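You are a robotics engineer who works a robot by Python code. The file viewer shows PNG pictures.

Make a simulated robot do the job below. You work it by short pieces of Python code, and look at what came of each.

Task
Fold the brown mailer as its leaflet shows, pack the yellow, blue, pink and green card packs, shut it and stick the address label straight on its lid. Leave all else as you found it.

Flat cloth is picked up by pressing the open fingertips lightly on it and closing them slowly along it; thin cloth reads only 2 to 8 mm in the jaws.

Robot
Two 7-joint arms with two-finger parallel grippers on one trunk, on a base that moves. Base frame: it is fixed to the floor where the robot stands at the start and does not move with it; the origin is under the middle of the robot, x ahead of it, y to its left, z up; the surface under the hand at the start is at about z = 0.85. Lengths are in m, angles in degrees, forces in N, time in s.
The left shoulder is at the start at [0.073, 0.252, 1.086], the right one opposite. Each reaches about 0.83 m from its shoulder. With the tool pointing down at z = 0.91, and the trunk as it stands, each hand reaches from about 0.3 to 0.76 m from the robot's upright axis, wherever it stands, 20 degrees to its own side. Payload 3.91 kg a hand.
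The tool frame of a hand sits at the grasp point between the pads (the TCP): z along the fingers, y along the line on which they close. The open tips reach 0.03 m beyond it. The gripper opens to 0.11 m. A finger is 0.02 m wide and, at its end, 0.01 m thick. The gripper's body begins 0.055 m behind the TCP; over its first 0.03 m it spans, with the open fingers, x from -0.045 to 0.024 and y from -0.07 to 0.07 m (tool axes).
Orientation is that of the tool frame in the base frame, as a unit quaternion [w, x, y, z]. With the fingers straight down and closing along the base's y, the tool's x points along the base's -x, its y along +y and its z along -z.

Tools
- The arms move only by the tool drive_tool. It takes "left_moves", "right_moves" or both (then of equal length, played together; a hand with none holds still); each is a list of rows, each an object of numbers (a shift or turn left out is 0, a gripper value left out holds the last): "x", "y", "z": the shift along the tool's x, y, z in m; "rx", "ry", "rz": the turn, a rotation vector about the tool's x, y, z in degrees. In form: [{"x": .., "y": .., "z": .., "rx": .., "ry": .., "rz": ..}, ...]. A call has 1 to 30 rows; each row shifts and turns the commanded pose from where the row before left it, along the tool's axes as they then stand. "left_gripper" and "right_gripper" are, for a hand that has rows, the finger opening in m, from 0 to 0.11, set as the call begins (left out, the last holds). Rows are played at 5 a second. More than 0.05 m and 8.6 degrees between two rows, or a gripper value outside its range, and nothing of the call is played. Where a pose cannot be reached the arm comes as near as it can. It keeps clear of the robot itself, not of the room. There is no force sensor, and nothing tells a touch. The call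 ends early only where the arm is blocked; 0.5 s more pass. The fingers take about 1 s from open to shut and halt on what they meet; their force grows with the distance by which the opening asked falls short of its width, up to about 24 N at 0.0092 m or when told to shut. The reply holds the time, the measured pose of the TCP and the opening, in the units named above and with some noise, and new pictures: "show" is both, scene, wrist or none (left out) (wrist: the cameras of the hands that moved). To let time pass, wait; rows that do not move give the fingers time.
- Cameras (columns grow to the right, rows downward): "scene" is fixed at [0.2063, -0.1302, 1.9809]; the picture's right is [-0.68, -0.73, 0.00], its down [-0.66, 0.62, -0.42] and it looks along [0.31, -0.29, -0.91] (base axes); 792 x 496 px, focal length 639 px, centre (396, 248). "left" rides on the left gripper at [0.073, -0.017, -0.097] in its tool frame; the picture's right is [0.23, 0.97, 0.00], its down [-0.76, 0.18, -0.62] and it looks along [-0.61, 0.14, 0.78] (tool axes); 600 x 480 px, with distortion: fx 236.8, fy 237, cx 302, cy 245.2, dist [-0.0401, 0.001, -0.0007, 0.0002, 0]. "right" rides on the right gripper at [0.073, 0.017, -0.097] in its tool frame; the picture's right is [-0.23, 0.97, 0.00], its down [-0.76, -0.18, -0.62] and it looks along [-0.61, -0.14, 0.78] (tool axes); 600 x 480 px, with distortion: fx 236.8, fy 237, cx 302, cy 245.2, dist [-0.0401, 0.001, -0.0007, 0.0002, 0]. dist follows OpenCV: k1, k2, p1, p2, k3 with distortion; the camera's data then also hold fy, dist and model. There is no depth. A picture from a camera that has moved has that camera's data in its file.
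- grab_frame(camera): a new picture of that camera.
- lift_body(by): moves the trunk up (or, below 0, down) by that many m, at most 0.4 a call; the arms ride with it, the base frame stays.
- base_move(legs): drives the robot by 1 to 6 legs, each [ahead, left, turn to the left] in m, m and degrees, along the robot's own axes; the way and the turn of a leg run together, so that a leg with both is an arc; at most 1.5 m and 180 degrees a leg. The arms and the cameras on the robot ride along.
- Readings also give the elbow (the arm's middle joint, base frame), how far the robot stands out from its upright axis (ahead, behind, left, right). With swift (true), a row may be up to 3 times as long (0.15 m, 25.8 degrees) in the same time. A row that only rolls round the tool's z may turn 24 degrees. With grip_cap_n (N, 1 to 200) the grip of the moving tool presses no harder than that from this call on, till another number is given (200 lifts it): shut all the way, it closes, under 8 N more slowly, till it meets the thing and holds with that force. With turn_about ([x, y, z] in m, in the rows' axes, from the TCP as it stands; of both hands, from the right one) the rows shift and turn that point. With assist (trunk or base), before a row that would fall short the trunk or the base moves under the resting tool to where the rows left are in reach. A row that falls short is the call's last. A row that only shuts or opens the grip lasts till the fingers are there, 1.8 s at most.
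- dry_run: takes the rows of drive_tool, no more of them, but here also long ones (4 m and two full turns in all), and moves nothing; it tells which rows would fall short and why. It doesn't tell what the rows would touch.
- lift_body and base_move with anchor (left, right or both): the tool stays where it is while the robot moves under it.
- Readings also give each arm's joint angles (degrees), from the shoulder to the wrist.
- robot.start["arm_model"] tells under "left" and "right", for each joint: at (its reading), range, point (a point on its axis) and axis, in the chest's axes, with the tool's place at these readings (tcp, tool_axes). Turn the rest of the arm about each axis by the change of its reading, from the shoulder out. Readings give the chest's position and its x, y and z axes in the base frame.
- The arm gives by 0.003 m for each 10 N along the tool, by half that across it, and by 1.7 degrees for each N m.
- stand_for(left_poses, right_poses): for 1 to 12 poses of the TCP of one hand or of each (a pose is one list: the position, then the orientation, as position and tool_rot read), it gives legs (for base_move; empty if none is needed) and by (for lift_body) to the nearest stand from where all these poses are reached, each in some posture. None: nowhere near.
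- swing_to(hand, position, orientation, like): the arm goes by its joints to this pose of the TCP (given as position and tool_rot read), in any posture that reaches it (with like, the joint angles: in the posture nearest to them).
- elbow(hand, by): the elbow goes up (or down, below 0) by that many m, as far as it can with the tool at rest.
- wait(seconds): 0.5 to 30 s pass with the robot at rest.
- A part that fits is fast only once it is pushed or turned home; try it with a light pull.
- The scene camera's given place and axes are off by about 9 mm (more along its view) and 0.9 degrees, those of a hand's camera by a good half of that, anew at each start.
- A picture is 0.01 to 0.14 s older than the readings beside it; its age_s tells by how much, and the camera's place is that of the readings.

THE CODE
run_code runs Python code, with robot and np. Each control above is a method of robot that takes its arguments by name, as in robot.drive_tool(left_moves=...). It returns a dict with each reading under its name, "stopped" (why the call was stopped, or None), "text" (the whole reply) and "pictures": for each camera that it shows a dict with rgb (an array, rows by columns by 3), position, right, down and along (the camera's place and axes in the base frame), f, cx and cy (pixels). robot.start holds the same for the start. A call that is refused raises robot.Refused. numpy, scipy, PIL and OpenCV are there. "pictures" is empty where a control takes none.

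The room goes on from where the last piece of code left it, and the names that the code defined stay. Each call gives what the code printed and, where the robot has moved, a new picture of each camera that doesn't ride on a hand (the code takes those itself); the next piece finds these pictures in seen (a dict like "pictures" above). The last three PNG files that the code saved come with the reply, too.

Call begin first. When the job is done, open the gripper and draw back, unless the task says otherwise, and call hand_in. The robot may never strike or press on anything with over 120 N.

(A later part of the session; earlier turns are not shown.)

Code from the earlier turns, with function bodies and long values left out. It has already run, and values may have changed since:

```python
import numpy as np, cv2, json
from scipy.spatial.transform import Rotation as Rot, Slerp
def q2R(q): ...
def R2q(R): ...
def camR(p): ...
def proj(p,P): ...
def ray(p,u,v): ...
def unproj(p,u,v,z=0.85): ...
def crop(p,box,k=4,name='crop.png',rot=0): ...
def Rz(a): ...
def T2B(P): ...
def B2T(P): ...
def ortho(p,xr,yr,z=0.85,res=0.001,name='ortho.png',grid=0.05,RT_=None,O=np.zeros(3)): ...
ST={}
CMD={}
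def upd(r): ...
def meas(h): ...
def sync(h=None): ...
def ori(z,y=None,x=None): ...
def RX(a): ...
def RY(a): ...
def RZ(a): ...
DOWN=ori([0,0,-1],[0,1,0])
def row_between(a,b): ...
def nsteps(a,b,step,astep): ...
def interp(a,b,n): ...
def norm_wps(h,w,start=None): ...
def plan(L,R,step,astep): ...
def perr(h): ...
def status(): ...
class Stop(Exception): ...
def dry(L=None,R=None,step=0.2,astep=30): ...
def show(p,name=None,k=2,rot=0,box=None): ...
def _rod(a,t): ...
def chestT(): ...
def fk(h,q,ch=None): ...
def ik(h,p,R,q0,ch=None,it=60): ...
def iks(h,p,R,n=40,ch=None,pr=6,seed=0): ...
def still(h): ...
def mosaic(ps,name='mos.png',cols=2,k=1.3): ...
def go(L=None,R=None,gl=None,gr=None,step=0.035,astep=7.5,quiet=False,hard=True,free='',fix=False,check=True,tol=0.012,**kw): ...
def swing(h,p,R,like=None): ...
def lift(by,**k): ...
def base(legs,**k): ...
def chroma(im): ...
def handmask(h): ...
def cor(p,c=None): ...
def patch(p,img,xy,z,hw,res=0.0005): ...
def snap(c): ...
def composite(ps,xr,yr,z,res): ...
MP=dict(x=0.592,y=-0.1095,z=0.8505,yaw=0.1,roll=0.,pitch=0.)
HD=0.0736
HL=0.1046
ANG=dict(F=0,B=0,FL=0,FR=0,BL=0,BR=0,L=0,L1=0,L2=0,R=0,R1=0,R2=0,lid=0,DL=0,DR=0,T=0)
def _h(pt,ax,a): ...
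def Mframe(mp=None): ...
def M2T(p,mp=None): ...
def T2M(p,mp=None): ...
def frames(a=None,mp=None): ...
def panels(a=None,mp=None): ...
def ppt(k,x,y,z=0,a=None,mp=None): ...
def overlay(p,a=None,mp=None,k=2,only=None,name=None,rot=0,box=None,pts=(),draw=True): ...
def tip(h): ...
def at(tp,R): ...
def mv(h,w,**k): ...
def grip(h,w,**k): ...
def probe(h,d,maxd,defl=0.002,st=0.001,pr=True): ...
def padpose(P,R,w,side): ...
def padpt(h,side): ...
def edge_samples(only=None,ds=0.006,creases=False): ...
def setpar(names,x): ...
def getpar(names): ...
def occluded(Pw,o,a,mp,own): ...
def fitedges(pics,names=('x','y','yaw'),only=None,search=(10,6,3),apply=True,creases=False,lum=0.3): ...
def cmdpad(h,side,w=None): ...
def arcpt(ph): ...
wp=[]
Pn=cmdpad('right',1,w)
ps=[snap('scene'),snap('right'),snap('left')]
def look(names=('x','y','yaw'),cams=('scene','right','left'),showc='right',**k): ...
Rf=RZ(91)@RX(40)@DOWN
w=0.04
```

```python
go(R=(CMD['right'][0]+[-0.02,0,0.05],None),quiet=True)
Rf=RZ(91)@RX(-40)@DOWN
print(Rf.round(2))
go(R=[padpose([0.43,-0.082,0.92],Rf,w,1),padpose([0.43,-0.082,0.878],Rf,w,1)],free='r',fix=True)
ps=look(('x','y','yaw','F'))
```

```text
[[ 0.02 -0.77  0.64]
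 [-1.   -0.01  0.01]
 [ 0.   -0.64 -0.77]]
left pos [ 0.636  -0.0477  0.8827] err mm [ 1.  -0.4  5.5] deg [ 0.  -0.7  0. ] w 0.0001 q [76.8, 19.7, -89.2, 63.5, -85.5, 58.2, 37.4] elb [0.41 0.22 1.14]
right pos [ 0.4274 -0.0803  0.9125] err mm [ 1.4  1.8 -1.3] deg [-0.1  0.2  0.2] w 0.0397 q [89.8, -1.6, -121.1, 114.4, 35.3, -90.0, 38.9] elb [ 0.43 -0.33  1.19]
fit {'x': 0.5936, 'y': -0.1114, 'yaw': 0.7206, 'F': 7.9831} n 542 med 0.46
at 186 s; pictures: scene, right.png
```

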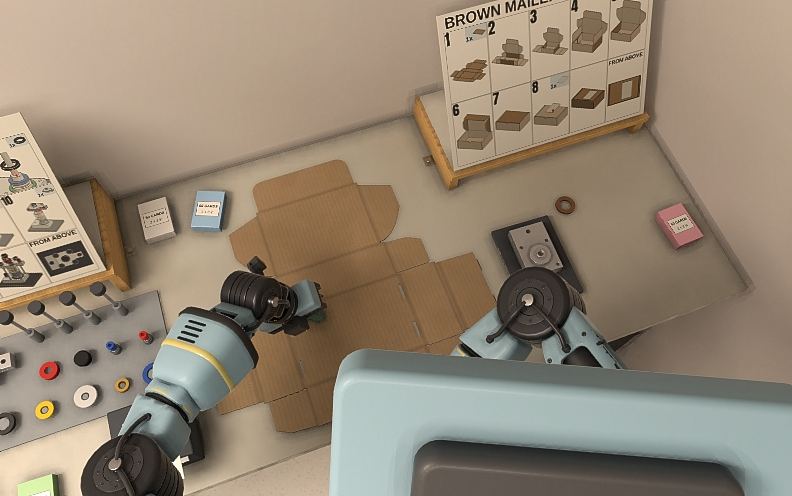

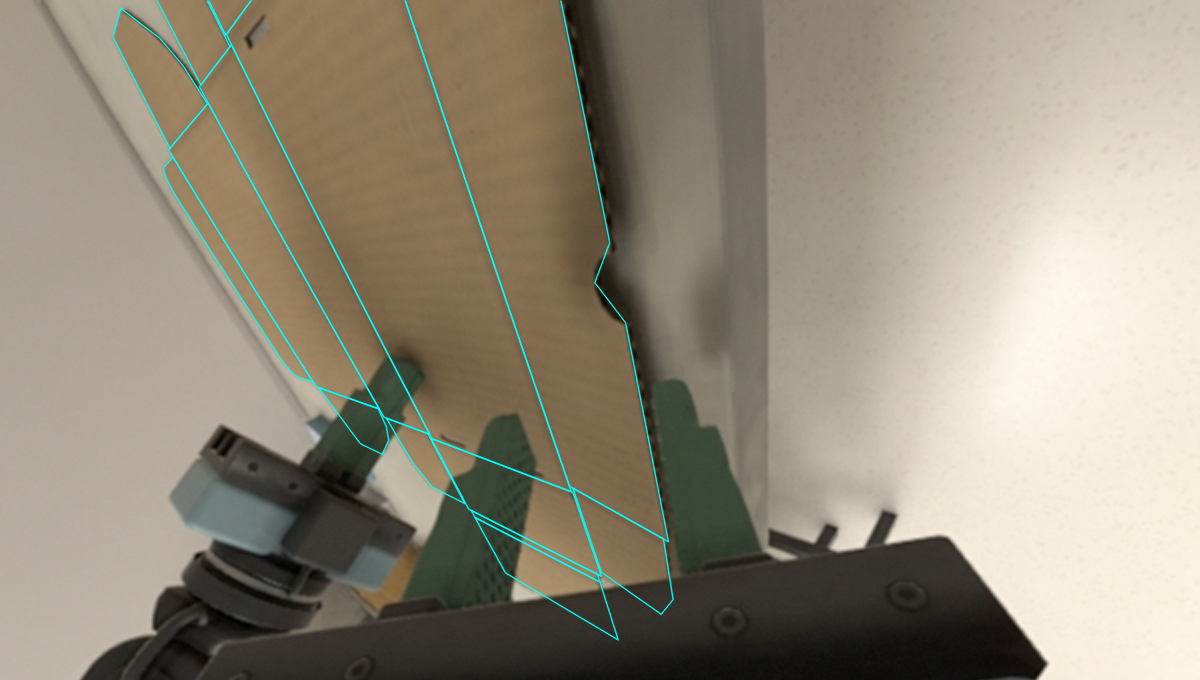

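```python
go(R=padpose([0.438,-0.082,0.8578],Rf,w,1),free='r',fix=True,step=0.01,quiet=True)
print(padpt('right',1))
go(R=padpose([0.456,-0.082,0.8578],Rf,w,1),step=0.005,quiet=True)
print(padpt('right',1))
p1=snap('right')
ym=T2M([0.5,-0.082,0.85])[1]
def Fpt(a,r=0.06): return ppt('F',-HD-r,ym,-0.001,dict(F=a))
go(R=[padpose(Fpt(a),Rf,w,1) for a in range(15,91,5)])
ANG['F']=90
ps=look(('x','y','yaw','F'))
mosaic([p1['rgb'][:330],ps['left']['rgb'][:330]])
```

```text
[ 0.43775253 -0.0810705   0.8596523 ]
[ 0.4546521  -0.08124417  0.8579105 ]
left pos [ 0.6373 -0.0485  0.8828] err mm [ 2.3 -1.2  5.6] deg [-0.1 -1.   0.1] w 0.0001 q [76.8, 19.7, -89.2, 63.5, -85.6, 58.1, 37.4] elb [0.41 0.22 1.14]
right pos [ 0.5113 -0.0828  0.9473] err mm [-3.4 -1.   0.2] deg [-0.1  0.5 -0.3] w 0.0405 q [96.1, 2.9, -117.1, 106.0, 41.3, -79.8, 27.6] elb [ 0.44 -0.35  1.23]
fit {'x': 0.5959, 'y': -0.1121, 'yaw': 1.2178, 'F': 86.2007} n 521 med 0.52
at 192 s; pictures: scene, right.png, mos.png
```

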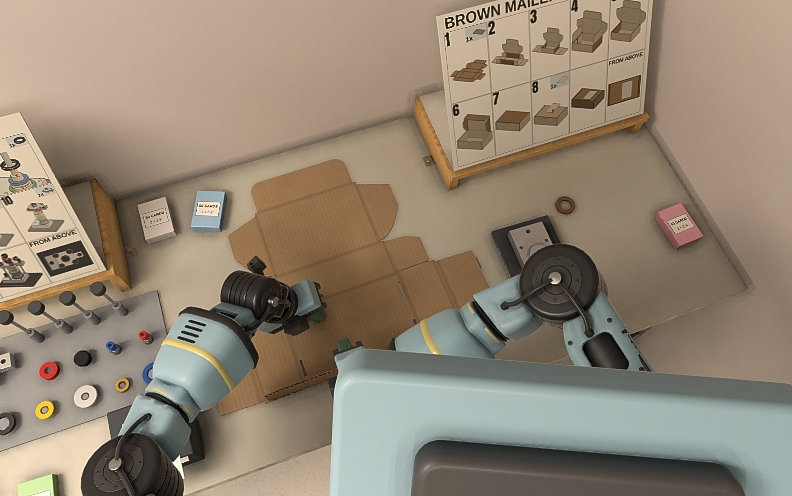

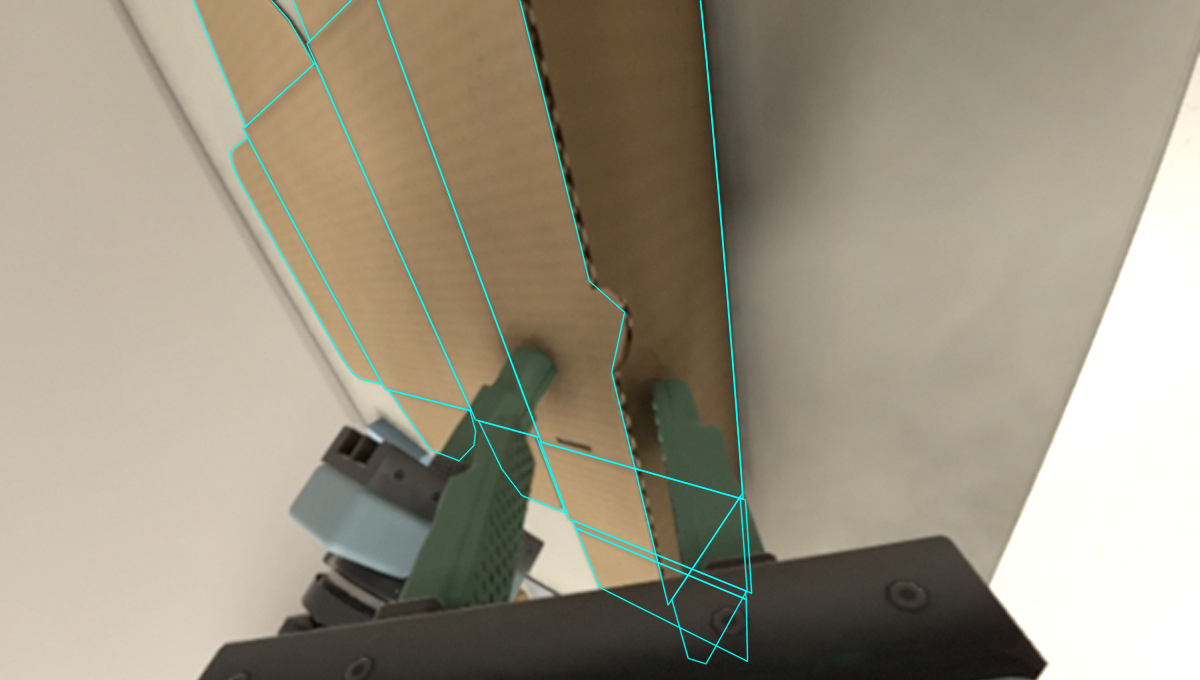

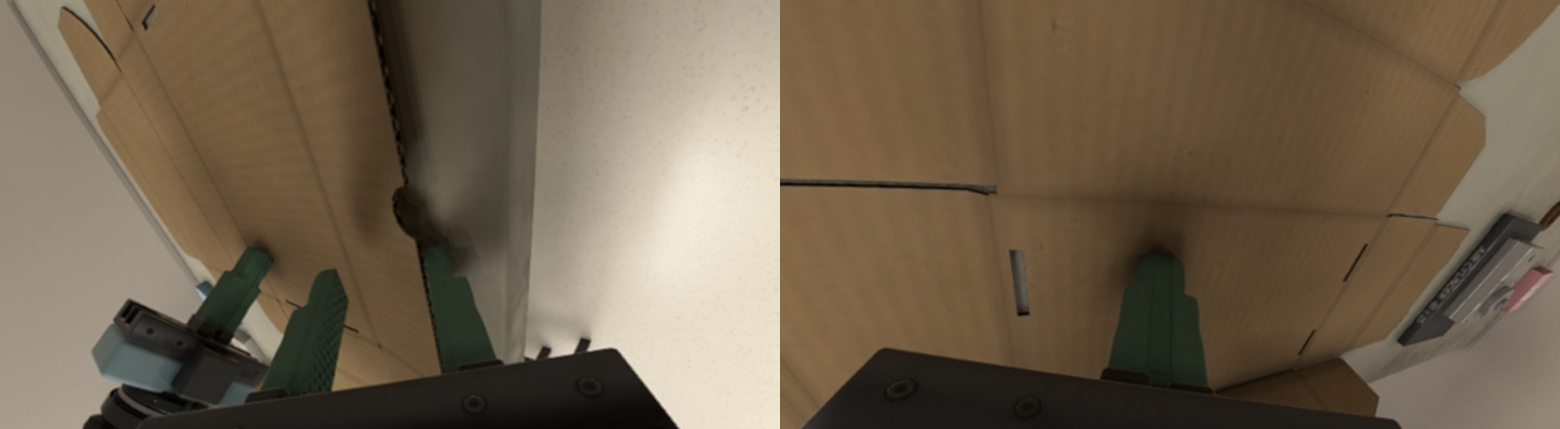

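```python
go(R=[padpose(Fpt(a),Rf,w,1) for a in range(85,44,-10)],quiet=True)
go(R=padpose([0.462,-0.082,0.885],Rf,w,1))
ANG['F']=62
ps=look(('x','y','yaw','F'),search=(30,15,6,3))
upd(robot.wait(seconds=10))
ps=look(('x','y','yaw','F'))
```

```text
left pos [ 0.6373 -0.0485  0.8826] err mm [ 2.3 -1.2  5.4] deg [-0.1 -0.8  0.1] w 0.0001 q [76.8, 19.7, -89.2, 63.5, -85.5, 58.1, 37.4] elb [0.41 0.22 1.14]
right pos [ 0.4591 -0.0815  0.9243] err mm [1.  0.5 3.5] deg [-0.2  0.1 -0.2] w 0.0397 q [91.8, 0.5, -119.4, 111.5, 36.8, -86.6, 34.8] elb [ 0.44 -0.34  1.21]
fit {'x': 0.5959, 'y': -0.1127, 'yaw': 1.2061, 'F': 51.6279} n 543 med 0.74
fit {'x': 0.5959, 'y': -0.1127, 'yaw': 1.2159, 'F': 51.6707} n 541 med 0.80
at 204 s; pictures: scene, right.png
```

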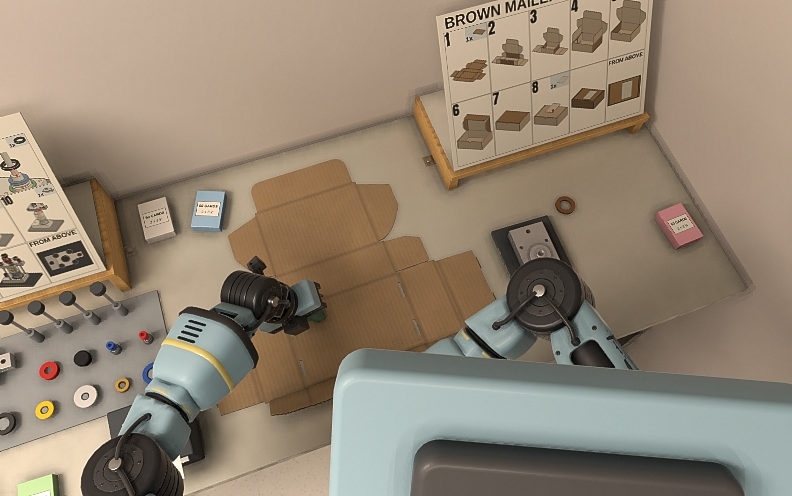

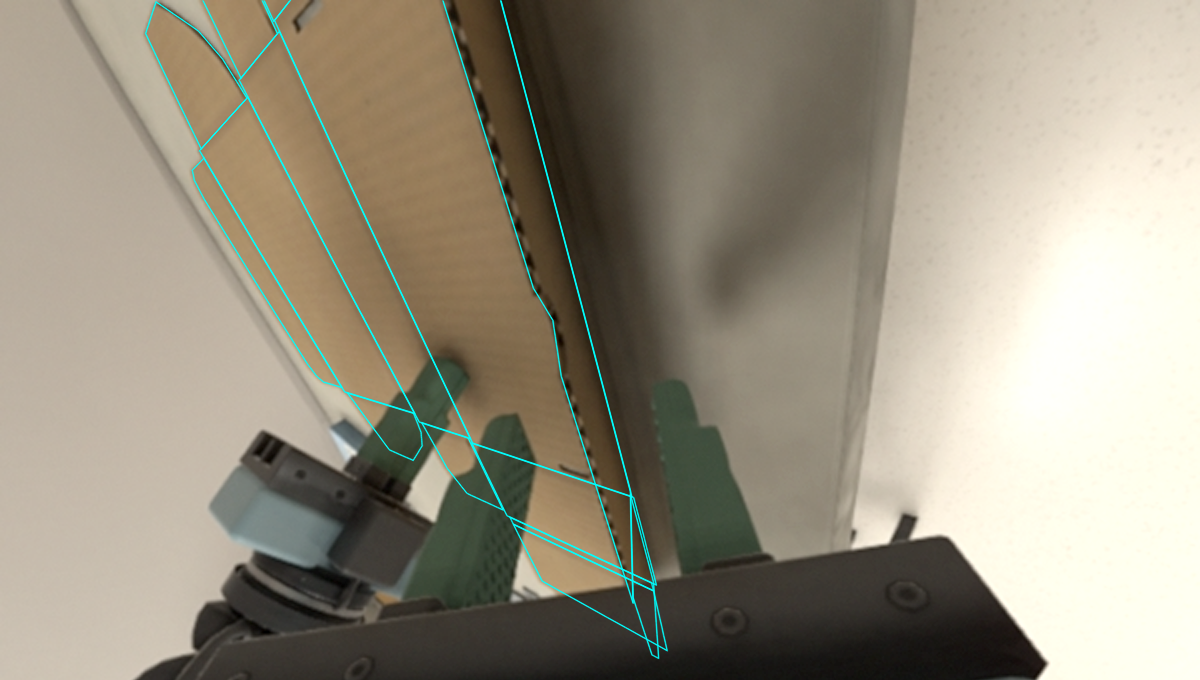

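```python
def touch(k,x,y,side,R,a=None,gap=0.0,hw=(0.01,0.01)):
    """closed fingertips touching panel k at flat coords (x,y); side=-1 outer (under) face, +1 inner face"""
    T=frames(a)[k];n=T[:3,2]*side;P=(T@np.array([x,y,0,1.]))[:3]
    return at(P+n*(0.001+gap+hw[0]*abs(n@R[:,0])+hw[1]*abs(n@R[:,1])),R)
go(R=at([0.455,-0.09,0.885],Rf),gr=0.0,quiet=True)
ym=T2M([0.5,-0.09,0.85])[1]
go(R=[touch('F',-HD-0.052,ym,-1,Rf,dict(F=a)) for a in range(50,126,5)])
ANG['F']=120
ps=look(('x','y','yaw','F'),showc=())
p1=ps['right']
go(R=[touch('F',-HD-0.052,ym,-1,Rf,dict(F=a)) for a in range(115,54,-10)])
a1=ANG['F'];ANG['F']=84
ps=look(('x','y','yaw','F'),search=(30,15,6,3))
overlay(p1,dict(F=a1),name='p1.png');
```

```text
left pos [ 0.6375 -0.0477  0.8842] err mm [ 2.5 -0.4  7. ] deg [-0.  -1.   0.3] w 0.0001 q [76.8, 19.8, -89.2, 63.5, -85.6, 57.9, 37.6] elb [0.41 0.22 1.14]
right pos [ 0.5262 -0.0898  0.9199] err mm [-3.1 -0.5  0.9] deg [-0.2  0.2 -0.2] w 0.0 q [93.6, 3.6, -119.6, 102.4, 38.2, -76.3, 27.0] elb [ 0.44 -0.36  1.22]
fit {'x': 0.5964, 'y': -0.1136, 'yaw': 1.9455, 'F': 127.3341} n 509 med 0.71
left pos [ 0.6382 -0.0477  0.883 ] err mm [ 3.2 -0.3  5.8] deg [-0.1 -1.   0.1] w 0.0001 q [76.6, 19.6, -89.2, 63.2, -85.5, 58.0, 37.2] elb [0.41 0.22 1.14]
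right pos [ 0.4635 -0.0927  0.9124] err mm [-0.4  0.4  1.9] deg [-0.4 -0.1 -0.2] w 0.0 q [90.9, 1.7, -121.3, 111.3, 34.9, -85.1, 35.3] elb [ 0.44 -0.35  1.2 ]
fit {'x': 0.5964, 'y': -0.1128, 'yaw': 1.8291, 'F': 76.0352} n 555 med 0.50
at 210 s; pictures: scene, right.png, p1.png
```

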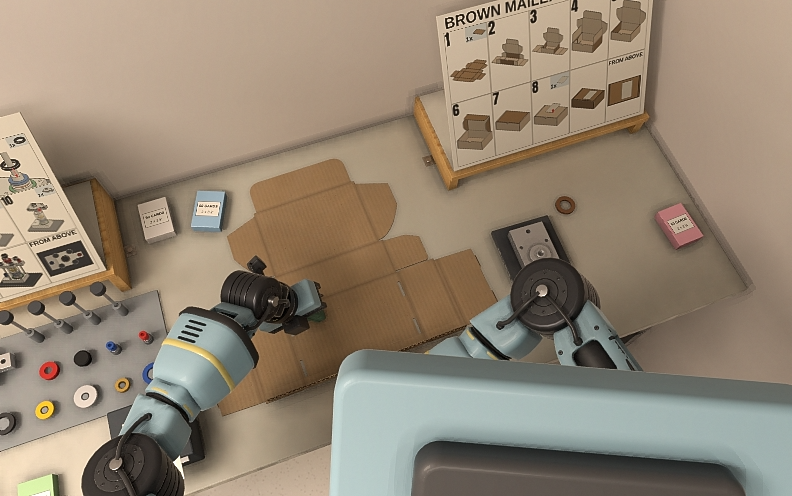

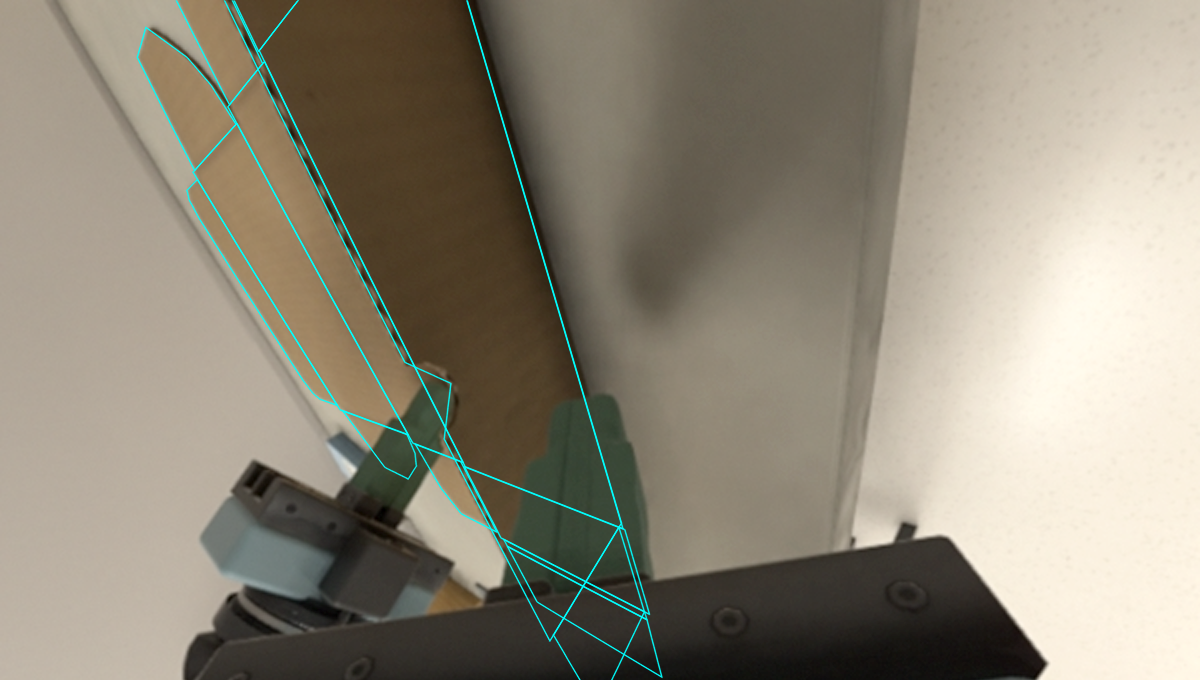

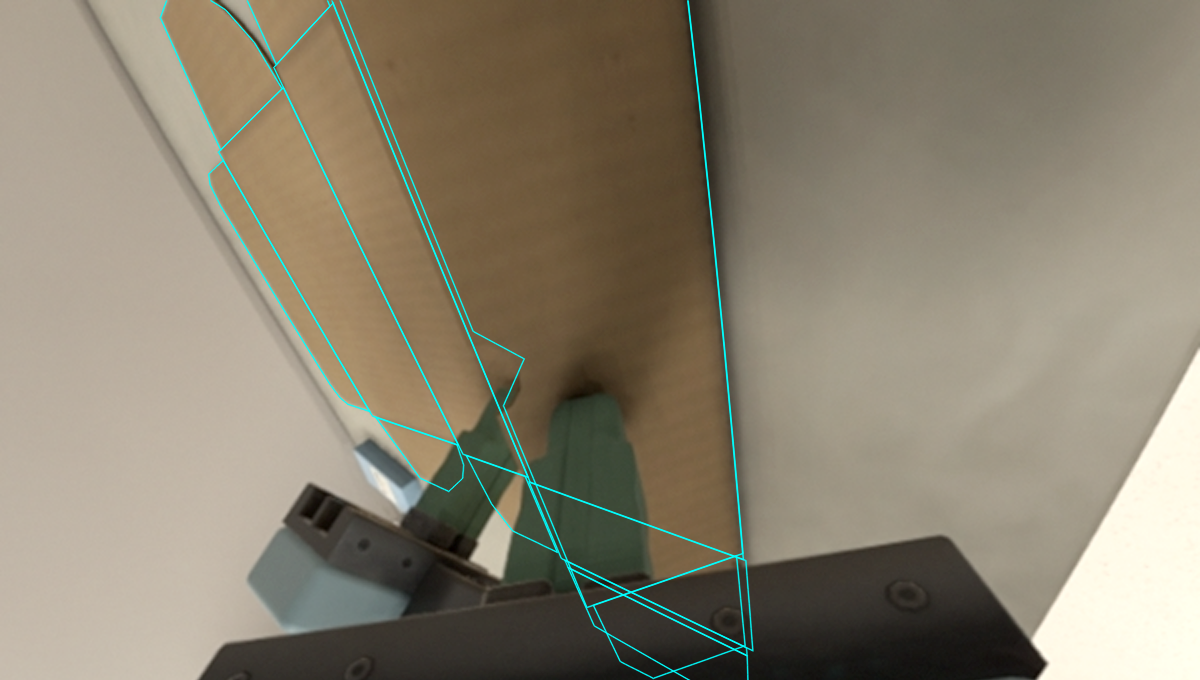

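```python
ym=T2M([0.5,-0.075,0.85])[1]
go(R=[touch('F',-HD-0.052,ym,-1,Rf,dict(F=a)) for a in range(60,126,5)],quiet=True)
upd(robot.wait(seconds=15))
go(R=[touch('F',-HD-0.052,ym,-1,Rf,dict(F=a)) for a in range(115,54,-10)],quiet=True)
ANG['F']=80
ps=look(('x','y','yaw','F'),search=(20,10,6,3))
```

```text
fit {'x': 0.5966, 'y': -0.1127, 'yaw': 1.8483, 'F': 97.5067} n 532 med 0.51
at 230 s; pictures: scene, right.png
```

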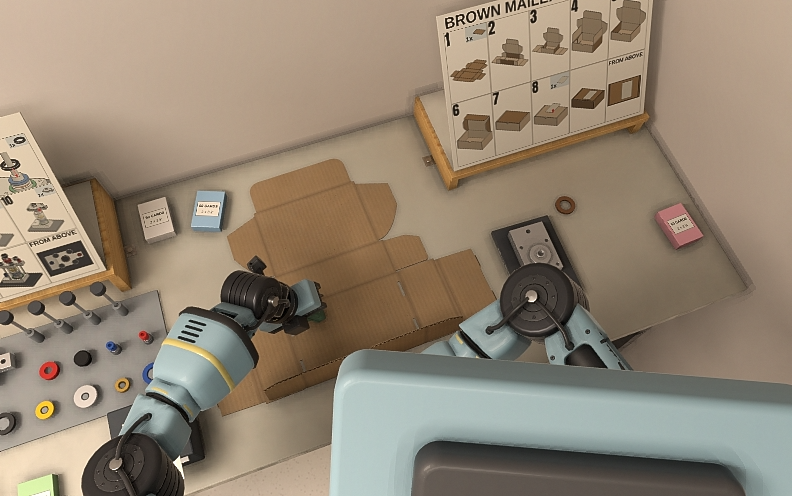

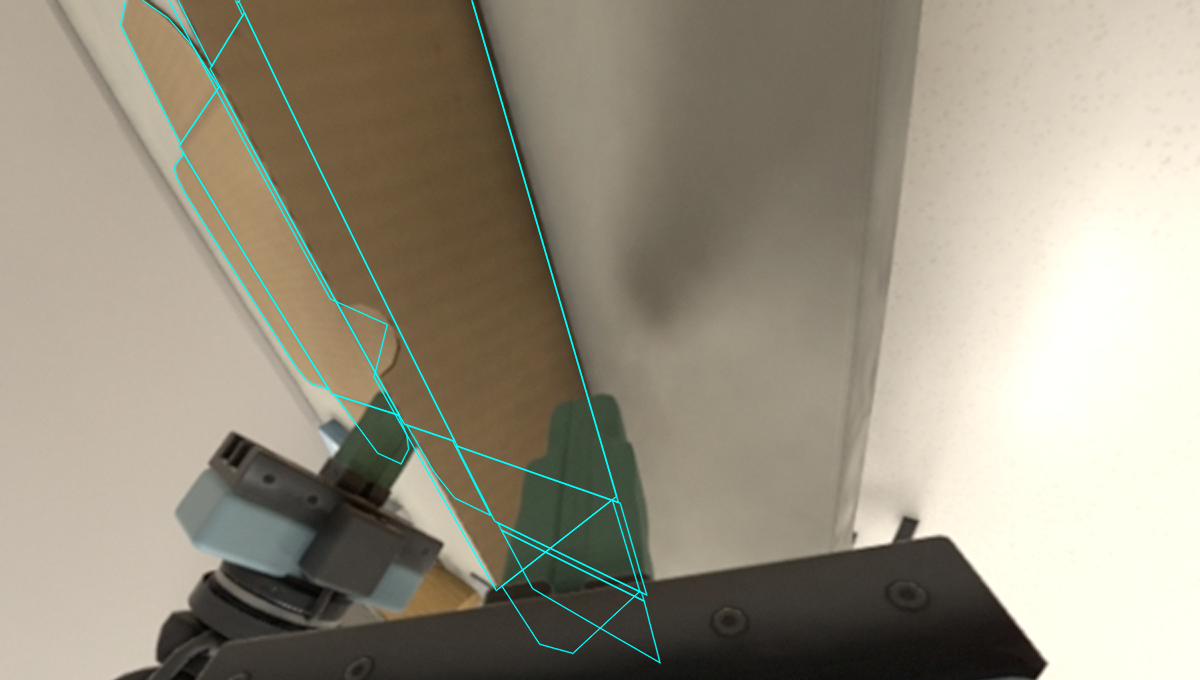

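```python
for i in range(2):
    upd(robot.wait(seconds=20))
    ps=look(('F',),search=(10,6,3),showc=())
```

```text
fit {'F': 97.3886} n 529 med 0.50
fit {'F': 97.2345} n 529 med 0.50
at 270 s; pictures: scene
```

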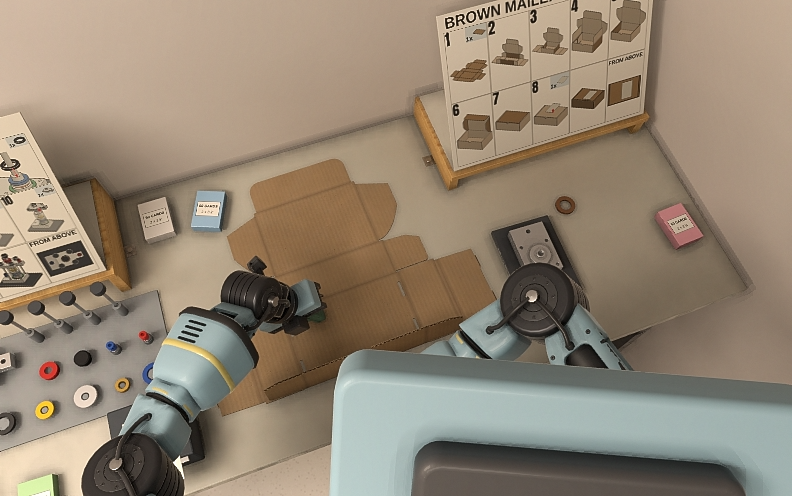

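```python
Rv=RZ(92)@RX(-10)@DOWN
go(R=[at([0.45,-0.15,0.96],Rv),at([0.555,-0.16,0.95],Rv)],free='r',quiet=True)
ym=T2M([0.52,-0.16,0.85])[1]
go(R=[touch('F',-HD-0.058,ym,1,Rv,dict(F=a)) for a in (112,100,90,78)],step=0.015)
ANG['F']=80
ps=look(('x','y','yaw','F'),showc=());p1=ps['right'];a1=ANG['F']
upd(robot.wait(seconds=3))
go(R=[touch('F',-HD-0.058,ym,1,Rv,dict(F=a)) for a in (90,100,112)]+[at([0.555,-0.16,0.95],Rv)],step=0.015,quiet=True)
ANG['F']=91
ps=look(('x','y','yaw','F'))
```

```text
left pos [ 0.6376 -0.0477  0.8829] err mm [ 2.6 -0.4  5.7] deg [-0.1 -0.8  0. ] w 0.0001 q [76.7, 19.7, -89.2, 63.4, -85.5, 58.1, 37.3] elb [0.41 0.22 1.14]
right pos [ 0.5171 -0.1615  0.9383] err mm [-0.8 -1.5 -1.6] deg [ 0.3 -0.3 -0.1] w 0.0 q [96.0, 19.0, -110.3, 102.4, 72.4, -68.8, -3.0] elb [ 0.43 -0.45  1.23]
fit {'x': 0.5969, 'y': -0.1134, 'yaw': 1.9441, 'F': 76.7629} n 488 med 0.67
fit {'x': 0.5961, 'y': -0.1133, 'yaw': 1.8771, 'F': 85.9762} n 575 med 0.73
at 279 s; pictures: scene, right.png
```

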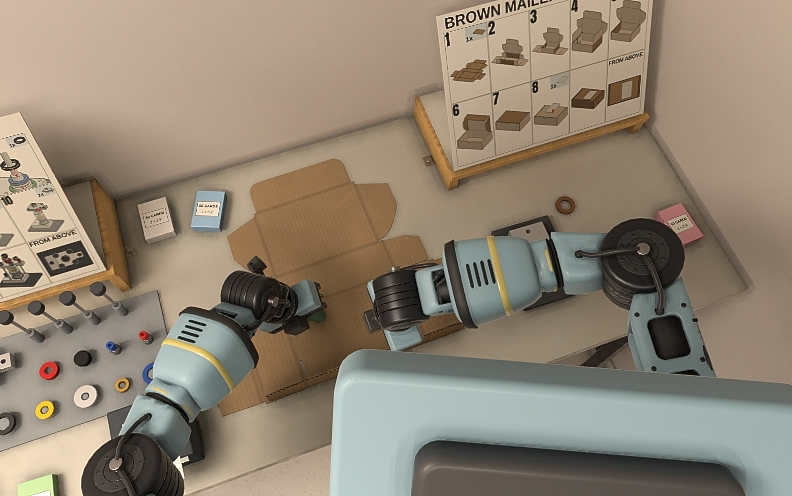

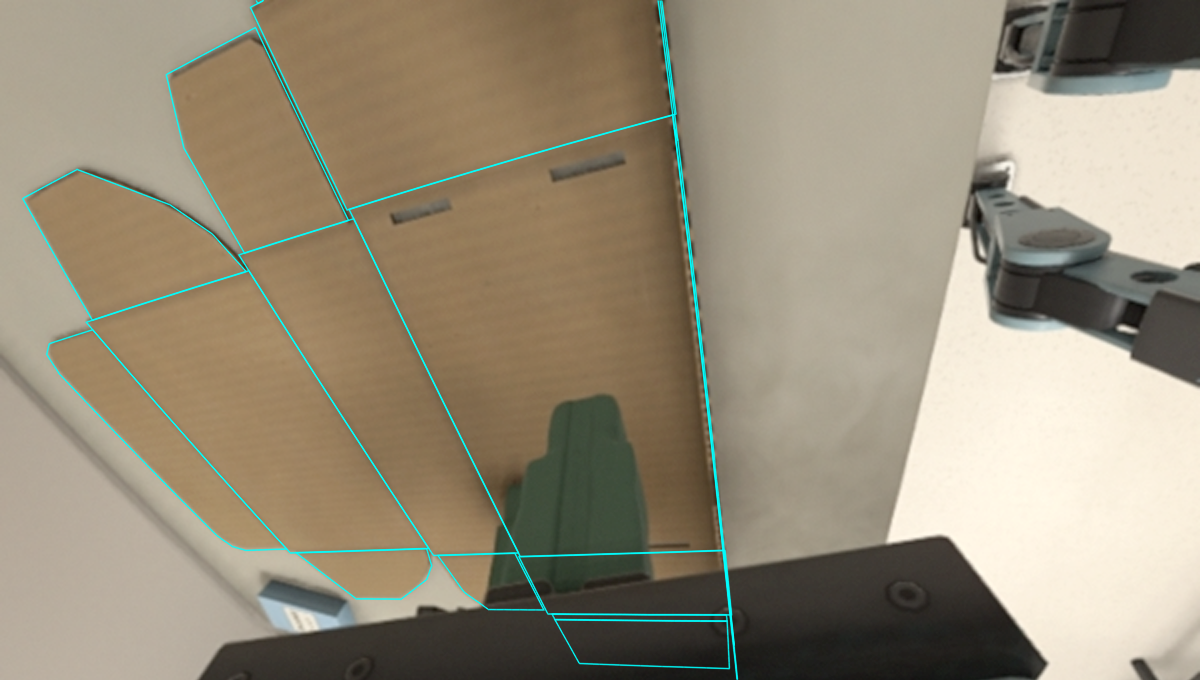

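```python
go(L=(meas('left')[0]+[0,0.01,0.04],None),quiet=True,check=False,tol=0.02)
go(L=([0.56,0.08,1.05],RZ(180)@DOWN),R=([0.45,-0.42,1.0],RZ(60)@RY(-25)@RX(15)@DOWN),free='lr')
p=still('right');show(p)
print(ST['stands out'])
```

```text
left pos [0.5578 0.0813 1.0494] err mm [-2.2  1.3 -0.6] deg [-0.2  0.2 -0. ] w 0.0001 q [100.0, 40.2, -95.8, 100.0, -89.0, 85.3, 59.5] elb [0.38 0.33 1.26]
right pos [ 0.45   -0.4215  1.0027] err mm [-0.  -1.5  2.7] deg [-0.1 -0.1 -0. ] w 0.0 q [92.5, 77.5, -99.9, 116.9, 107.6, -60.8, -32.2] elb [ 0.21 -0.68  1.24]
[0.561, 0.28, 0.513, 0.639]
at 282 s; pictures: scene, right.png
```

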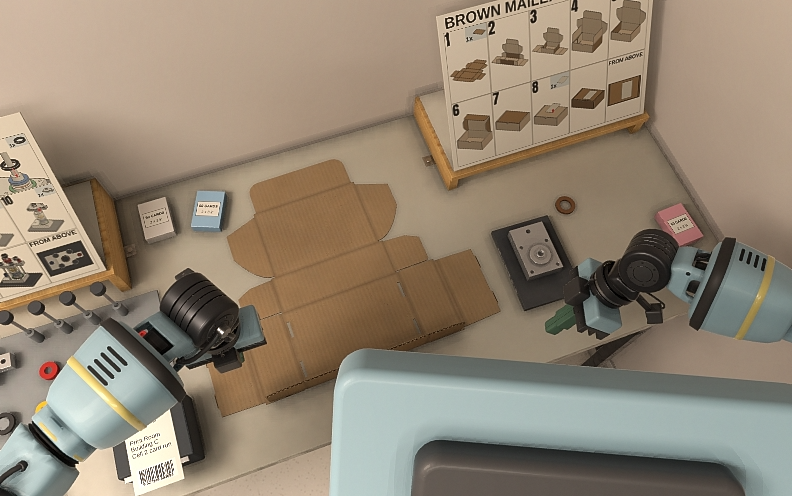

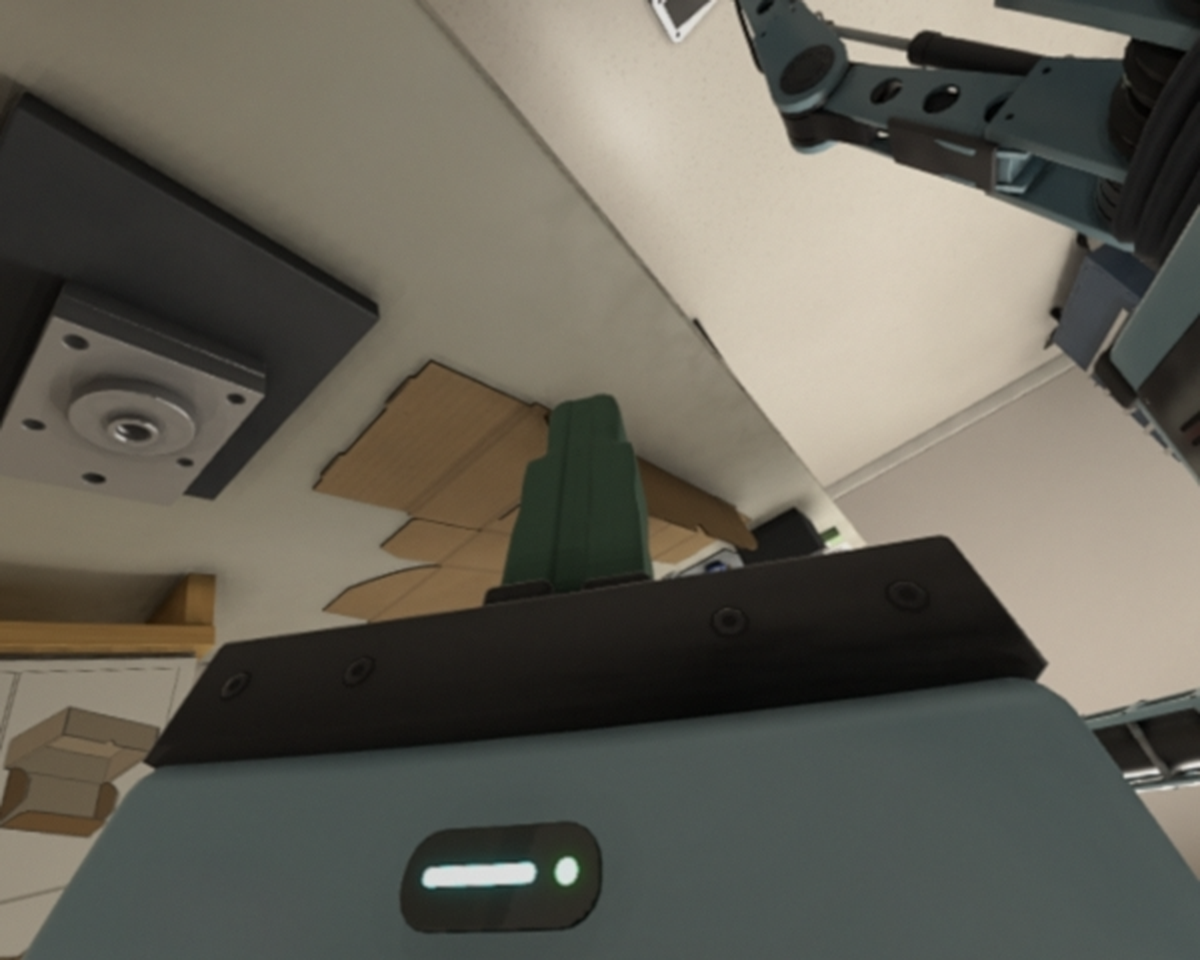

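```python
def onplane(p,u,v,n,d):
    r=B2T(ray(p,u,v));o=B2T(p['position']);n=np.array(n,float);return o+r*(d-o@n)/(r@n)
for u,v in [(1115,215),(1030,215),(890,160),(795,150),(1112,360)]:
    print(onplane(p,u/2,v/2,[0,1,0],-0.115).round(3),onplane(p,u/2,v/2,[0,1,0],-0.22).round(3))
ps=look(('x','y','yaw','F'),showc=())
c,C=chestT()
for dx in (0.08,0.12,0.15):
    print(dx); iks('right',[0.83,-0.23,0.882],RZ(0)@DOWN,ch=(c+[dx,0,0],C),pr=2,n=12)
```

```text
[ 0.145 -0.115  0.876] [ 0.212 -0.22   0.924]
[ 0.177 -0.115  0.838] [ 0.235 -0.22   0.896]
[ 0.207 -0.115  0.711] [ 0.257 -0.22   0.803]
[ 0.252 -0.115  0.623] [ 0.29  -0.22   0.738]
[ 0.213 -0.115  0.963] [ 0.261 -0.22   0.989]
fit {'x': 0.5961, 'y': -0.1115, 'yaw': 1.7003, 'F': 85.0707} n 765 med 0.57
0.08
none
0.12
none
0.15
margin 31 [  85.    8. -105.   43.   93.  -70.   37.] elbow [ 0.58 -0.38  1.18]
margin 28 [  78.    8.  -83.   43. -107.   78. -144.] elbow [ 0.57 -0.38  1.14]
at 282 s; pictures: none, as the robot has not moved
```

```python
go(L=([0.56,0.05,1.1],RZ(180)@DOWN),R=([0.56,-0.33,1.1],RZ(90)@DOWN),free='lr',quiet=True)
lift(-0.05)
base([[0.12,0,0]]);status()
iks('right',[0.83,-0.23,0.882],RZ(0)@DOWN,pr=3,n=16);
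iks('left',[0.82,-0.04,0.882],RX(-25)@RZ(0)@DOWN,pr=3,n=16);
```

```text
None [-0.46, 0.054] [ 0.123 -0.113  1.21 ] [0.33 0.   0.94] [0.563, 0.28, 0.502, 0.537]
left pos [0.5606 0.0507 1.0488] err mm [0. 0. 0.] deg [0. 0. 0.] w 0.0001 q [100.7, 37.3, -73.1, 106.8, -93.1, 103.1, 68.0] elb [0.42 0.32 1.17]
right pos [ 0.5589 -0.3282  1.0493] err mm [0. 0. 0.] deg [0. 0. 0.] w 0.0 q [93.9, 43.4, -64.1, 109.2, 84.3, -108.0, -27.6] elb [ 0.4  -0.57  1.15]
None [ 0.217 -0.117  0.   ] -24.2 [ 0.24  -0.114  1.209]
left pos [0.6794 0.0509 1.0481] err mm [0. 0. 0.] deg [0. 0. 0.] w 0.0001 q [100.7, 37.2, -73.3, 106.7, -93.1, 103.1, 67.9] elb [0.54 0.32 1.17]
right pos [ 0.6766 -0.3286  1.0477] err mm [0. 0. 0.] deg [0. 0. 0.] w 0.0 q [93.9, 43.4, -64.3, 109.1, 84.3, -107.9, -27.6] elb [ 0.51 -0.57  1.15]
margin 25 [ 87.  10. -68.  52.  62. -90.  38.] elbow [ 0.57 -0.4   1.09]
margin 21 [  83.    8.  -57.   52. -128.   94. -145.] elbow [ 0.56 -0.39  1.07]
margin 19 [  80.    6.  -51.   52. -134.   96. -147.] elbow [ 0.56 -0.38  1.06]
margin 40 [ 87.  17. -75.  58.  88. -71.  34.] elbow [0.56 0.21 1.09]
margin 26 [ 72.   8. -38.  58.  57. -89.  29.] elbow [0.54 0.16 1.02]
margin 26 [  91.   18.  -82.   58.  -85.   67. -146.] elbow [0.57 0.21 1.1 ]
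at 288 s; pictures: scene
```

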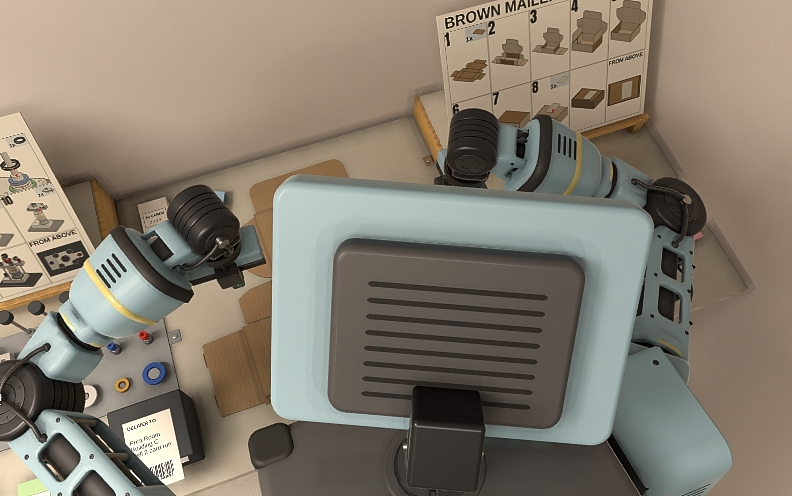

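```python
swing('left',[0.68,0.05,1.05],RZ(-90)@DOWN,like=[100,37,-80,105,88,-98,-25])
RLh=RX(-20)@RZ(-90+1.7)@DOWN; print(RLh.round(2))
go(L=at([0.82,-0.045,0.90],RLh),R=([0.82,-0.24,0.95],DOWN),gl=0.07,gr=0.106,free='lr',fix=True)
ps=look(('x','y','yaw'),cams=('left','right'),showc=('left','right'))
```

```text
None
left pos [0.6815 0.0487 1.0498] err mm [0. 0. 0.] deg [0. 0. 0.] w 0.0001 q [102.8, 37.4, -75.8, 106.3, 88.2, -101.3, -21.9] elb [0.54 0.31 1.18]
right pos [ 0.6768 -0.328   1.0485] err mm [0. 0. 0.] deg [0. 0. 0.] w 0.0 q [93.8, 43.4, -64.3, 109.1, 84.3, -107.8, -27.7] elb [ 0.51 -0.58  1.15]
[[-0.03  1.    0.  ]
 [ 0.94  0.03 -0.34]
 [-0.34 -0.01 -0.94]]
left pos [ 0.8197 -0.0374  0.9284] err mm [-0.3 -2.7  0.2] deg [-0.1 -0.4  0.2] w 0.07 q [90.7, 17.5, -72.8, 62.4, 84.0, -78.2, -47.6] elb [0.57 0.21 1.11]
right pos [ 0.8182 -0.2405  0.952 ] err mm [-1.8 -0.5  2. ] deg [-0.2 -0.2 -0.1] w 0.1059 q [94.3, 16.9, -73.7, 63.8, 71.8, -94.1, 44.4] elb [ 0.58 -0.43  1.13]
fit {'x': 0.5963, 'y': -0.1117, 'yaw': 1.8392} n 218 med 0.53
at 298 s; pictures: scene, left.png, right.png
```

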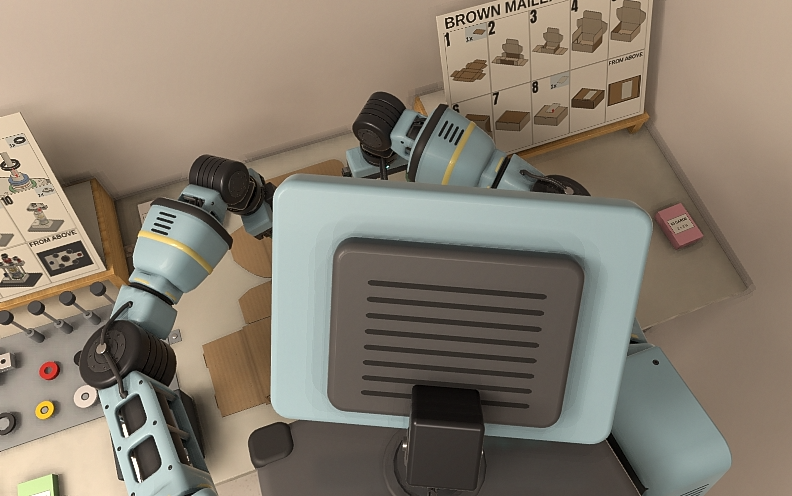

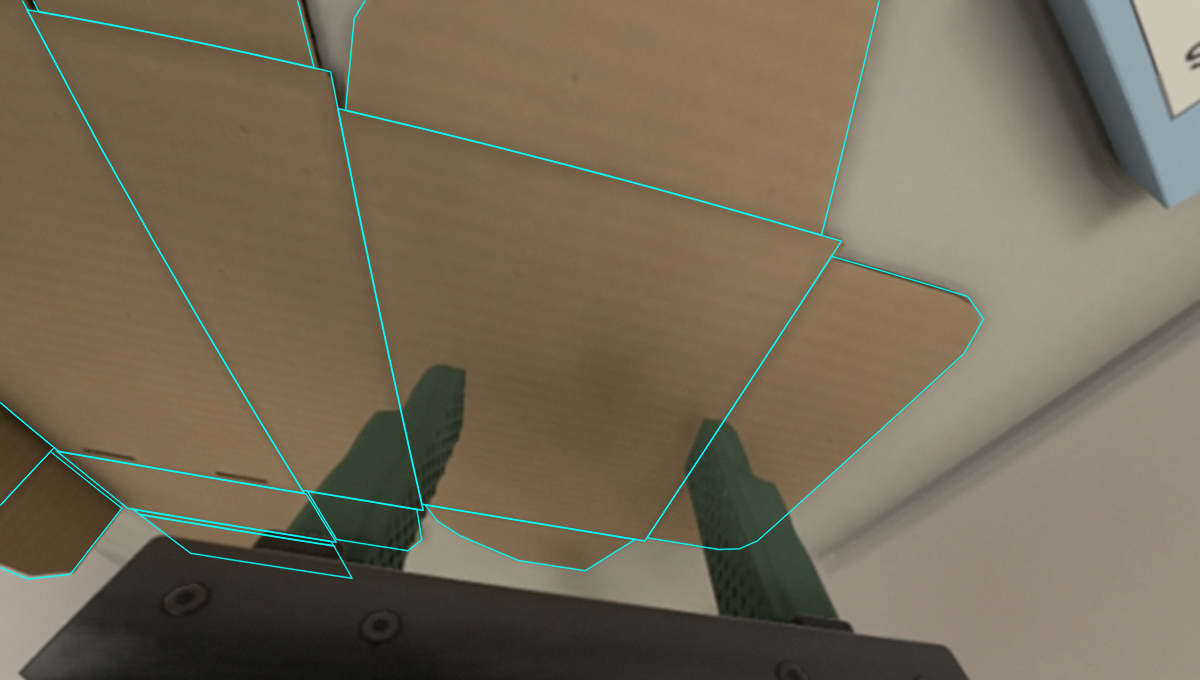

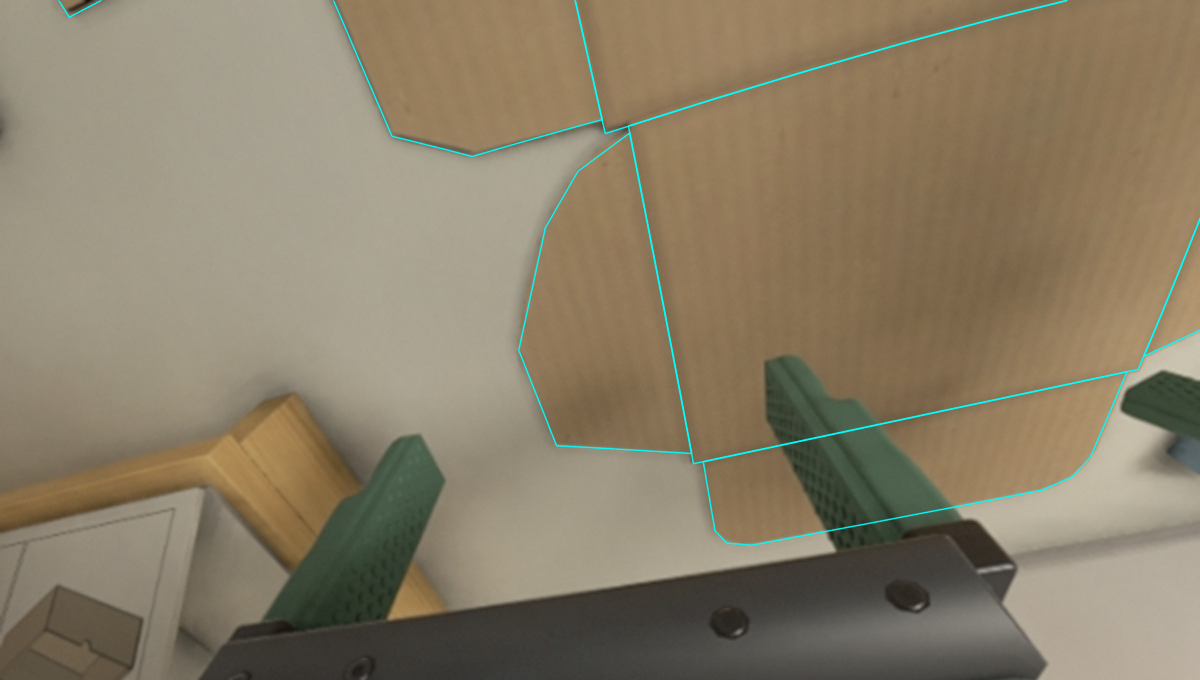

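```python
def MR(R): return RZ(MP['yaw'])@R
ZB=0.8523  # board top
def hold(h,mx,my,R,w=None,press=0.006,high=0.03,hw=None):
    w_=ST[h+'_width'] if w is None else w
    low=0.01*abs(R[2,0])+(w_/2+0.01)*abs(R[2,1])
    P=M2T([mx,my,0]);P[2]=ZB+low
    g={} if w is None else {'g'+h[0]:w}
    mv(h,at(P+[0,0,high],R),free=h[0],quiet=True,**g)
    mv(h,at(P+[0,0,0.005],R),free=h[0],fix=True,quiet=True,step=0.015)
    mv(h,at(P-[0,0,press],R),quiet=True,step=0.004)
    print('hold',h,tip(h).round(4),'lag',(perr(h)[0]*1000).round(1))
def unhold(h,up=0.04,d=(0,0,1)):
    mv(h,(CMD[h][0]+np.array(d,float)*up,None),quiet=True,step=0.02)
def pry(h,P,din,R0,r,upto=30,cap=3,w=0.106):
    """P edge point (T), din inward unit dir, R0 upright orientation closing along din"""
    din=np.array(din,float);side=-int(np.sign(R0[:,1]@din))
    R=Rot.from_rotvec(np.cross([0,0,-1],din)*np.radians(1.5)).as_matrix()@R0
    P=np.array(P,float);S=P-din*0.005
    mv(h,padpose([S[0],S[1],0.875],R,w,side),free=h[0],quiet=True,**{'g'+h[0]:w})
    mv(h,padpose([S[0],S[1],0.856],R,w,side),free=h[0],fix=True,quiet=True,step=0.01)
    mv(h,padpose([S[0],S[1],0.8492],R,w,side),quiet=True,step=0.003)
    print('down',padpt(h,side).round(4),padpt(h,-side).round(4),(perr(h)[0]*1000).round(1))
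    grip(h,0.0,grip_cap_n=cap); w1=ST[h+'_width']
    print('closed',w1,padpt(h,side).round(4),'edge off %.1f'%((padpt(h,side)-P)@din*1000),(perr(h)[0]*1000).round(1))
    if w1<w-0.03: print('no contact'); return False
    p0=CMD[h][0].copy()
    for dz in [0.0012,0.0024,0.0036,0.005,0.007,0.009,0.012,0.015]:
        mv(h,(p0+[0,0,dz]+din*(min(dz,0.006)*0.2+r-np.sqrt(r*r-dz*dz)),None),check=False,quiet=True)
        print('  dz',dz,padpt(h,side).round(4),ST[h+'_width'],'lag %.1f'%(-perr(h)[0]@din*1000))
        if ST[h+'_width']<w1-0.006: print('slipped'); return False
    a0=np.degrees(np.arcsin(0.015/r))
    mv(h,[(p0+[0,0,r*np.sin(a)]+din*(0.0012+r*(1-np.cos(a))),None) for a in np.radians(np.arange(a0+2,upto+1,2))],quiet=True)
    print('  top',padpt(h,side).round(4),ST[h+'_width'],'lag %.1f'%(-perr(h)[0]@din*1000))
    return ST[h+'_width']>w1-0.008
RLh=MR(RX(-20)@RZ(-90)@DOWN)
hold('left',0.228,0.045,RLh,0.07)
ps=look(('x','y','yaw'),cams=('left','right'),showc=())
ok=pry('right',M2T([0.237,-HL-0.064,0]),MR(np.eye(3))[:,1],MR(DOWN),0.064)
print(ok); ANG['DR']=28 if ok else 0
ps=look(('DR',),cams=('left','right'),showc=('left','right'))
```

```text
hold left [ 0.8216 -0.057   0.8564] lag [-1.2  2.4  6.7]
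fit {'x': 0.597, 'y': -0.1124, 'yaw': 1.7836} n 147 med 0.93
down [ 0.8419 -0.2782  0.8496] [ 0.8387 -0.1726  0.8525] [2.4 0.2 0.4]
closed 0.089 [ 0.8413 -0.2718  0.8515] edge off 1.7 [ 2.3 -1.7  2.1]
  dz 0.0012 [ 0.8413 -0.2718  0.8515] 0.0889 lag 2.2
  dz 0.0024 [ 0.8408 -0.2718  0.8518] 0.0857 lag 3.7
  dz 0.0036 [ 0.8408 -0.2717  0.8522] 0.0857 lag 3.9
  dz 0.005 [ 0.8417 -0.2718  0.853 ] 0.0856 lag 4.5
  dz 0.007 [ 0.8404 -0.2723  0.8548] 0.086 lag 5.2
  dz 0.009 [ 0.8409 -0.2707  0.8576] 0.086 lag 3.8
  dz 0.012 [ 0.8411 -0.2708  0.8591] 0.086 lag 4.4
  dz 0.015 [ 0.8406 -0.2696  0.8636] 0.0855 lag 4.0
  top [ 0.8406 -0.2518  0.8816] 0.0724 lag -0.2
False
fit {'DR': -4.556} n 136 med 1.51
at 319 s; pictures: scene, left.png, right.png
```

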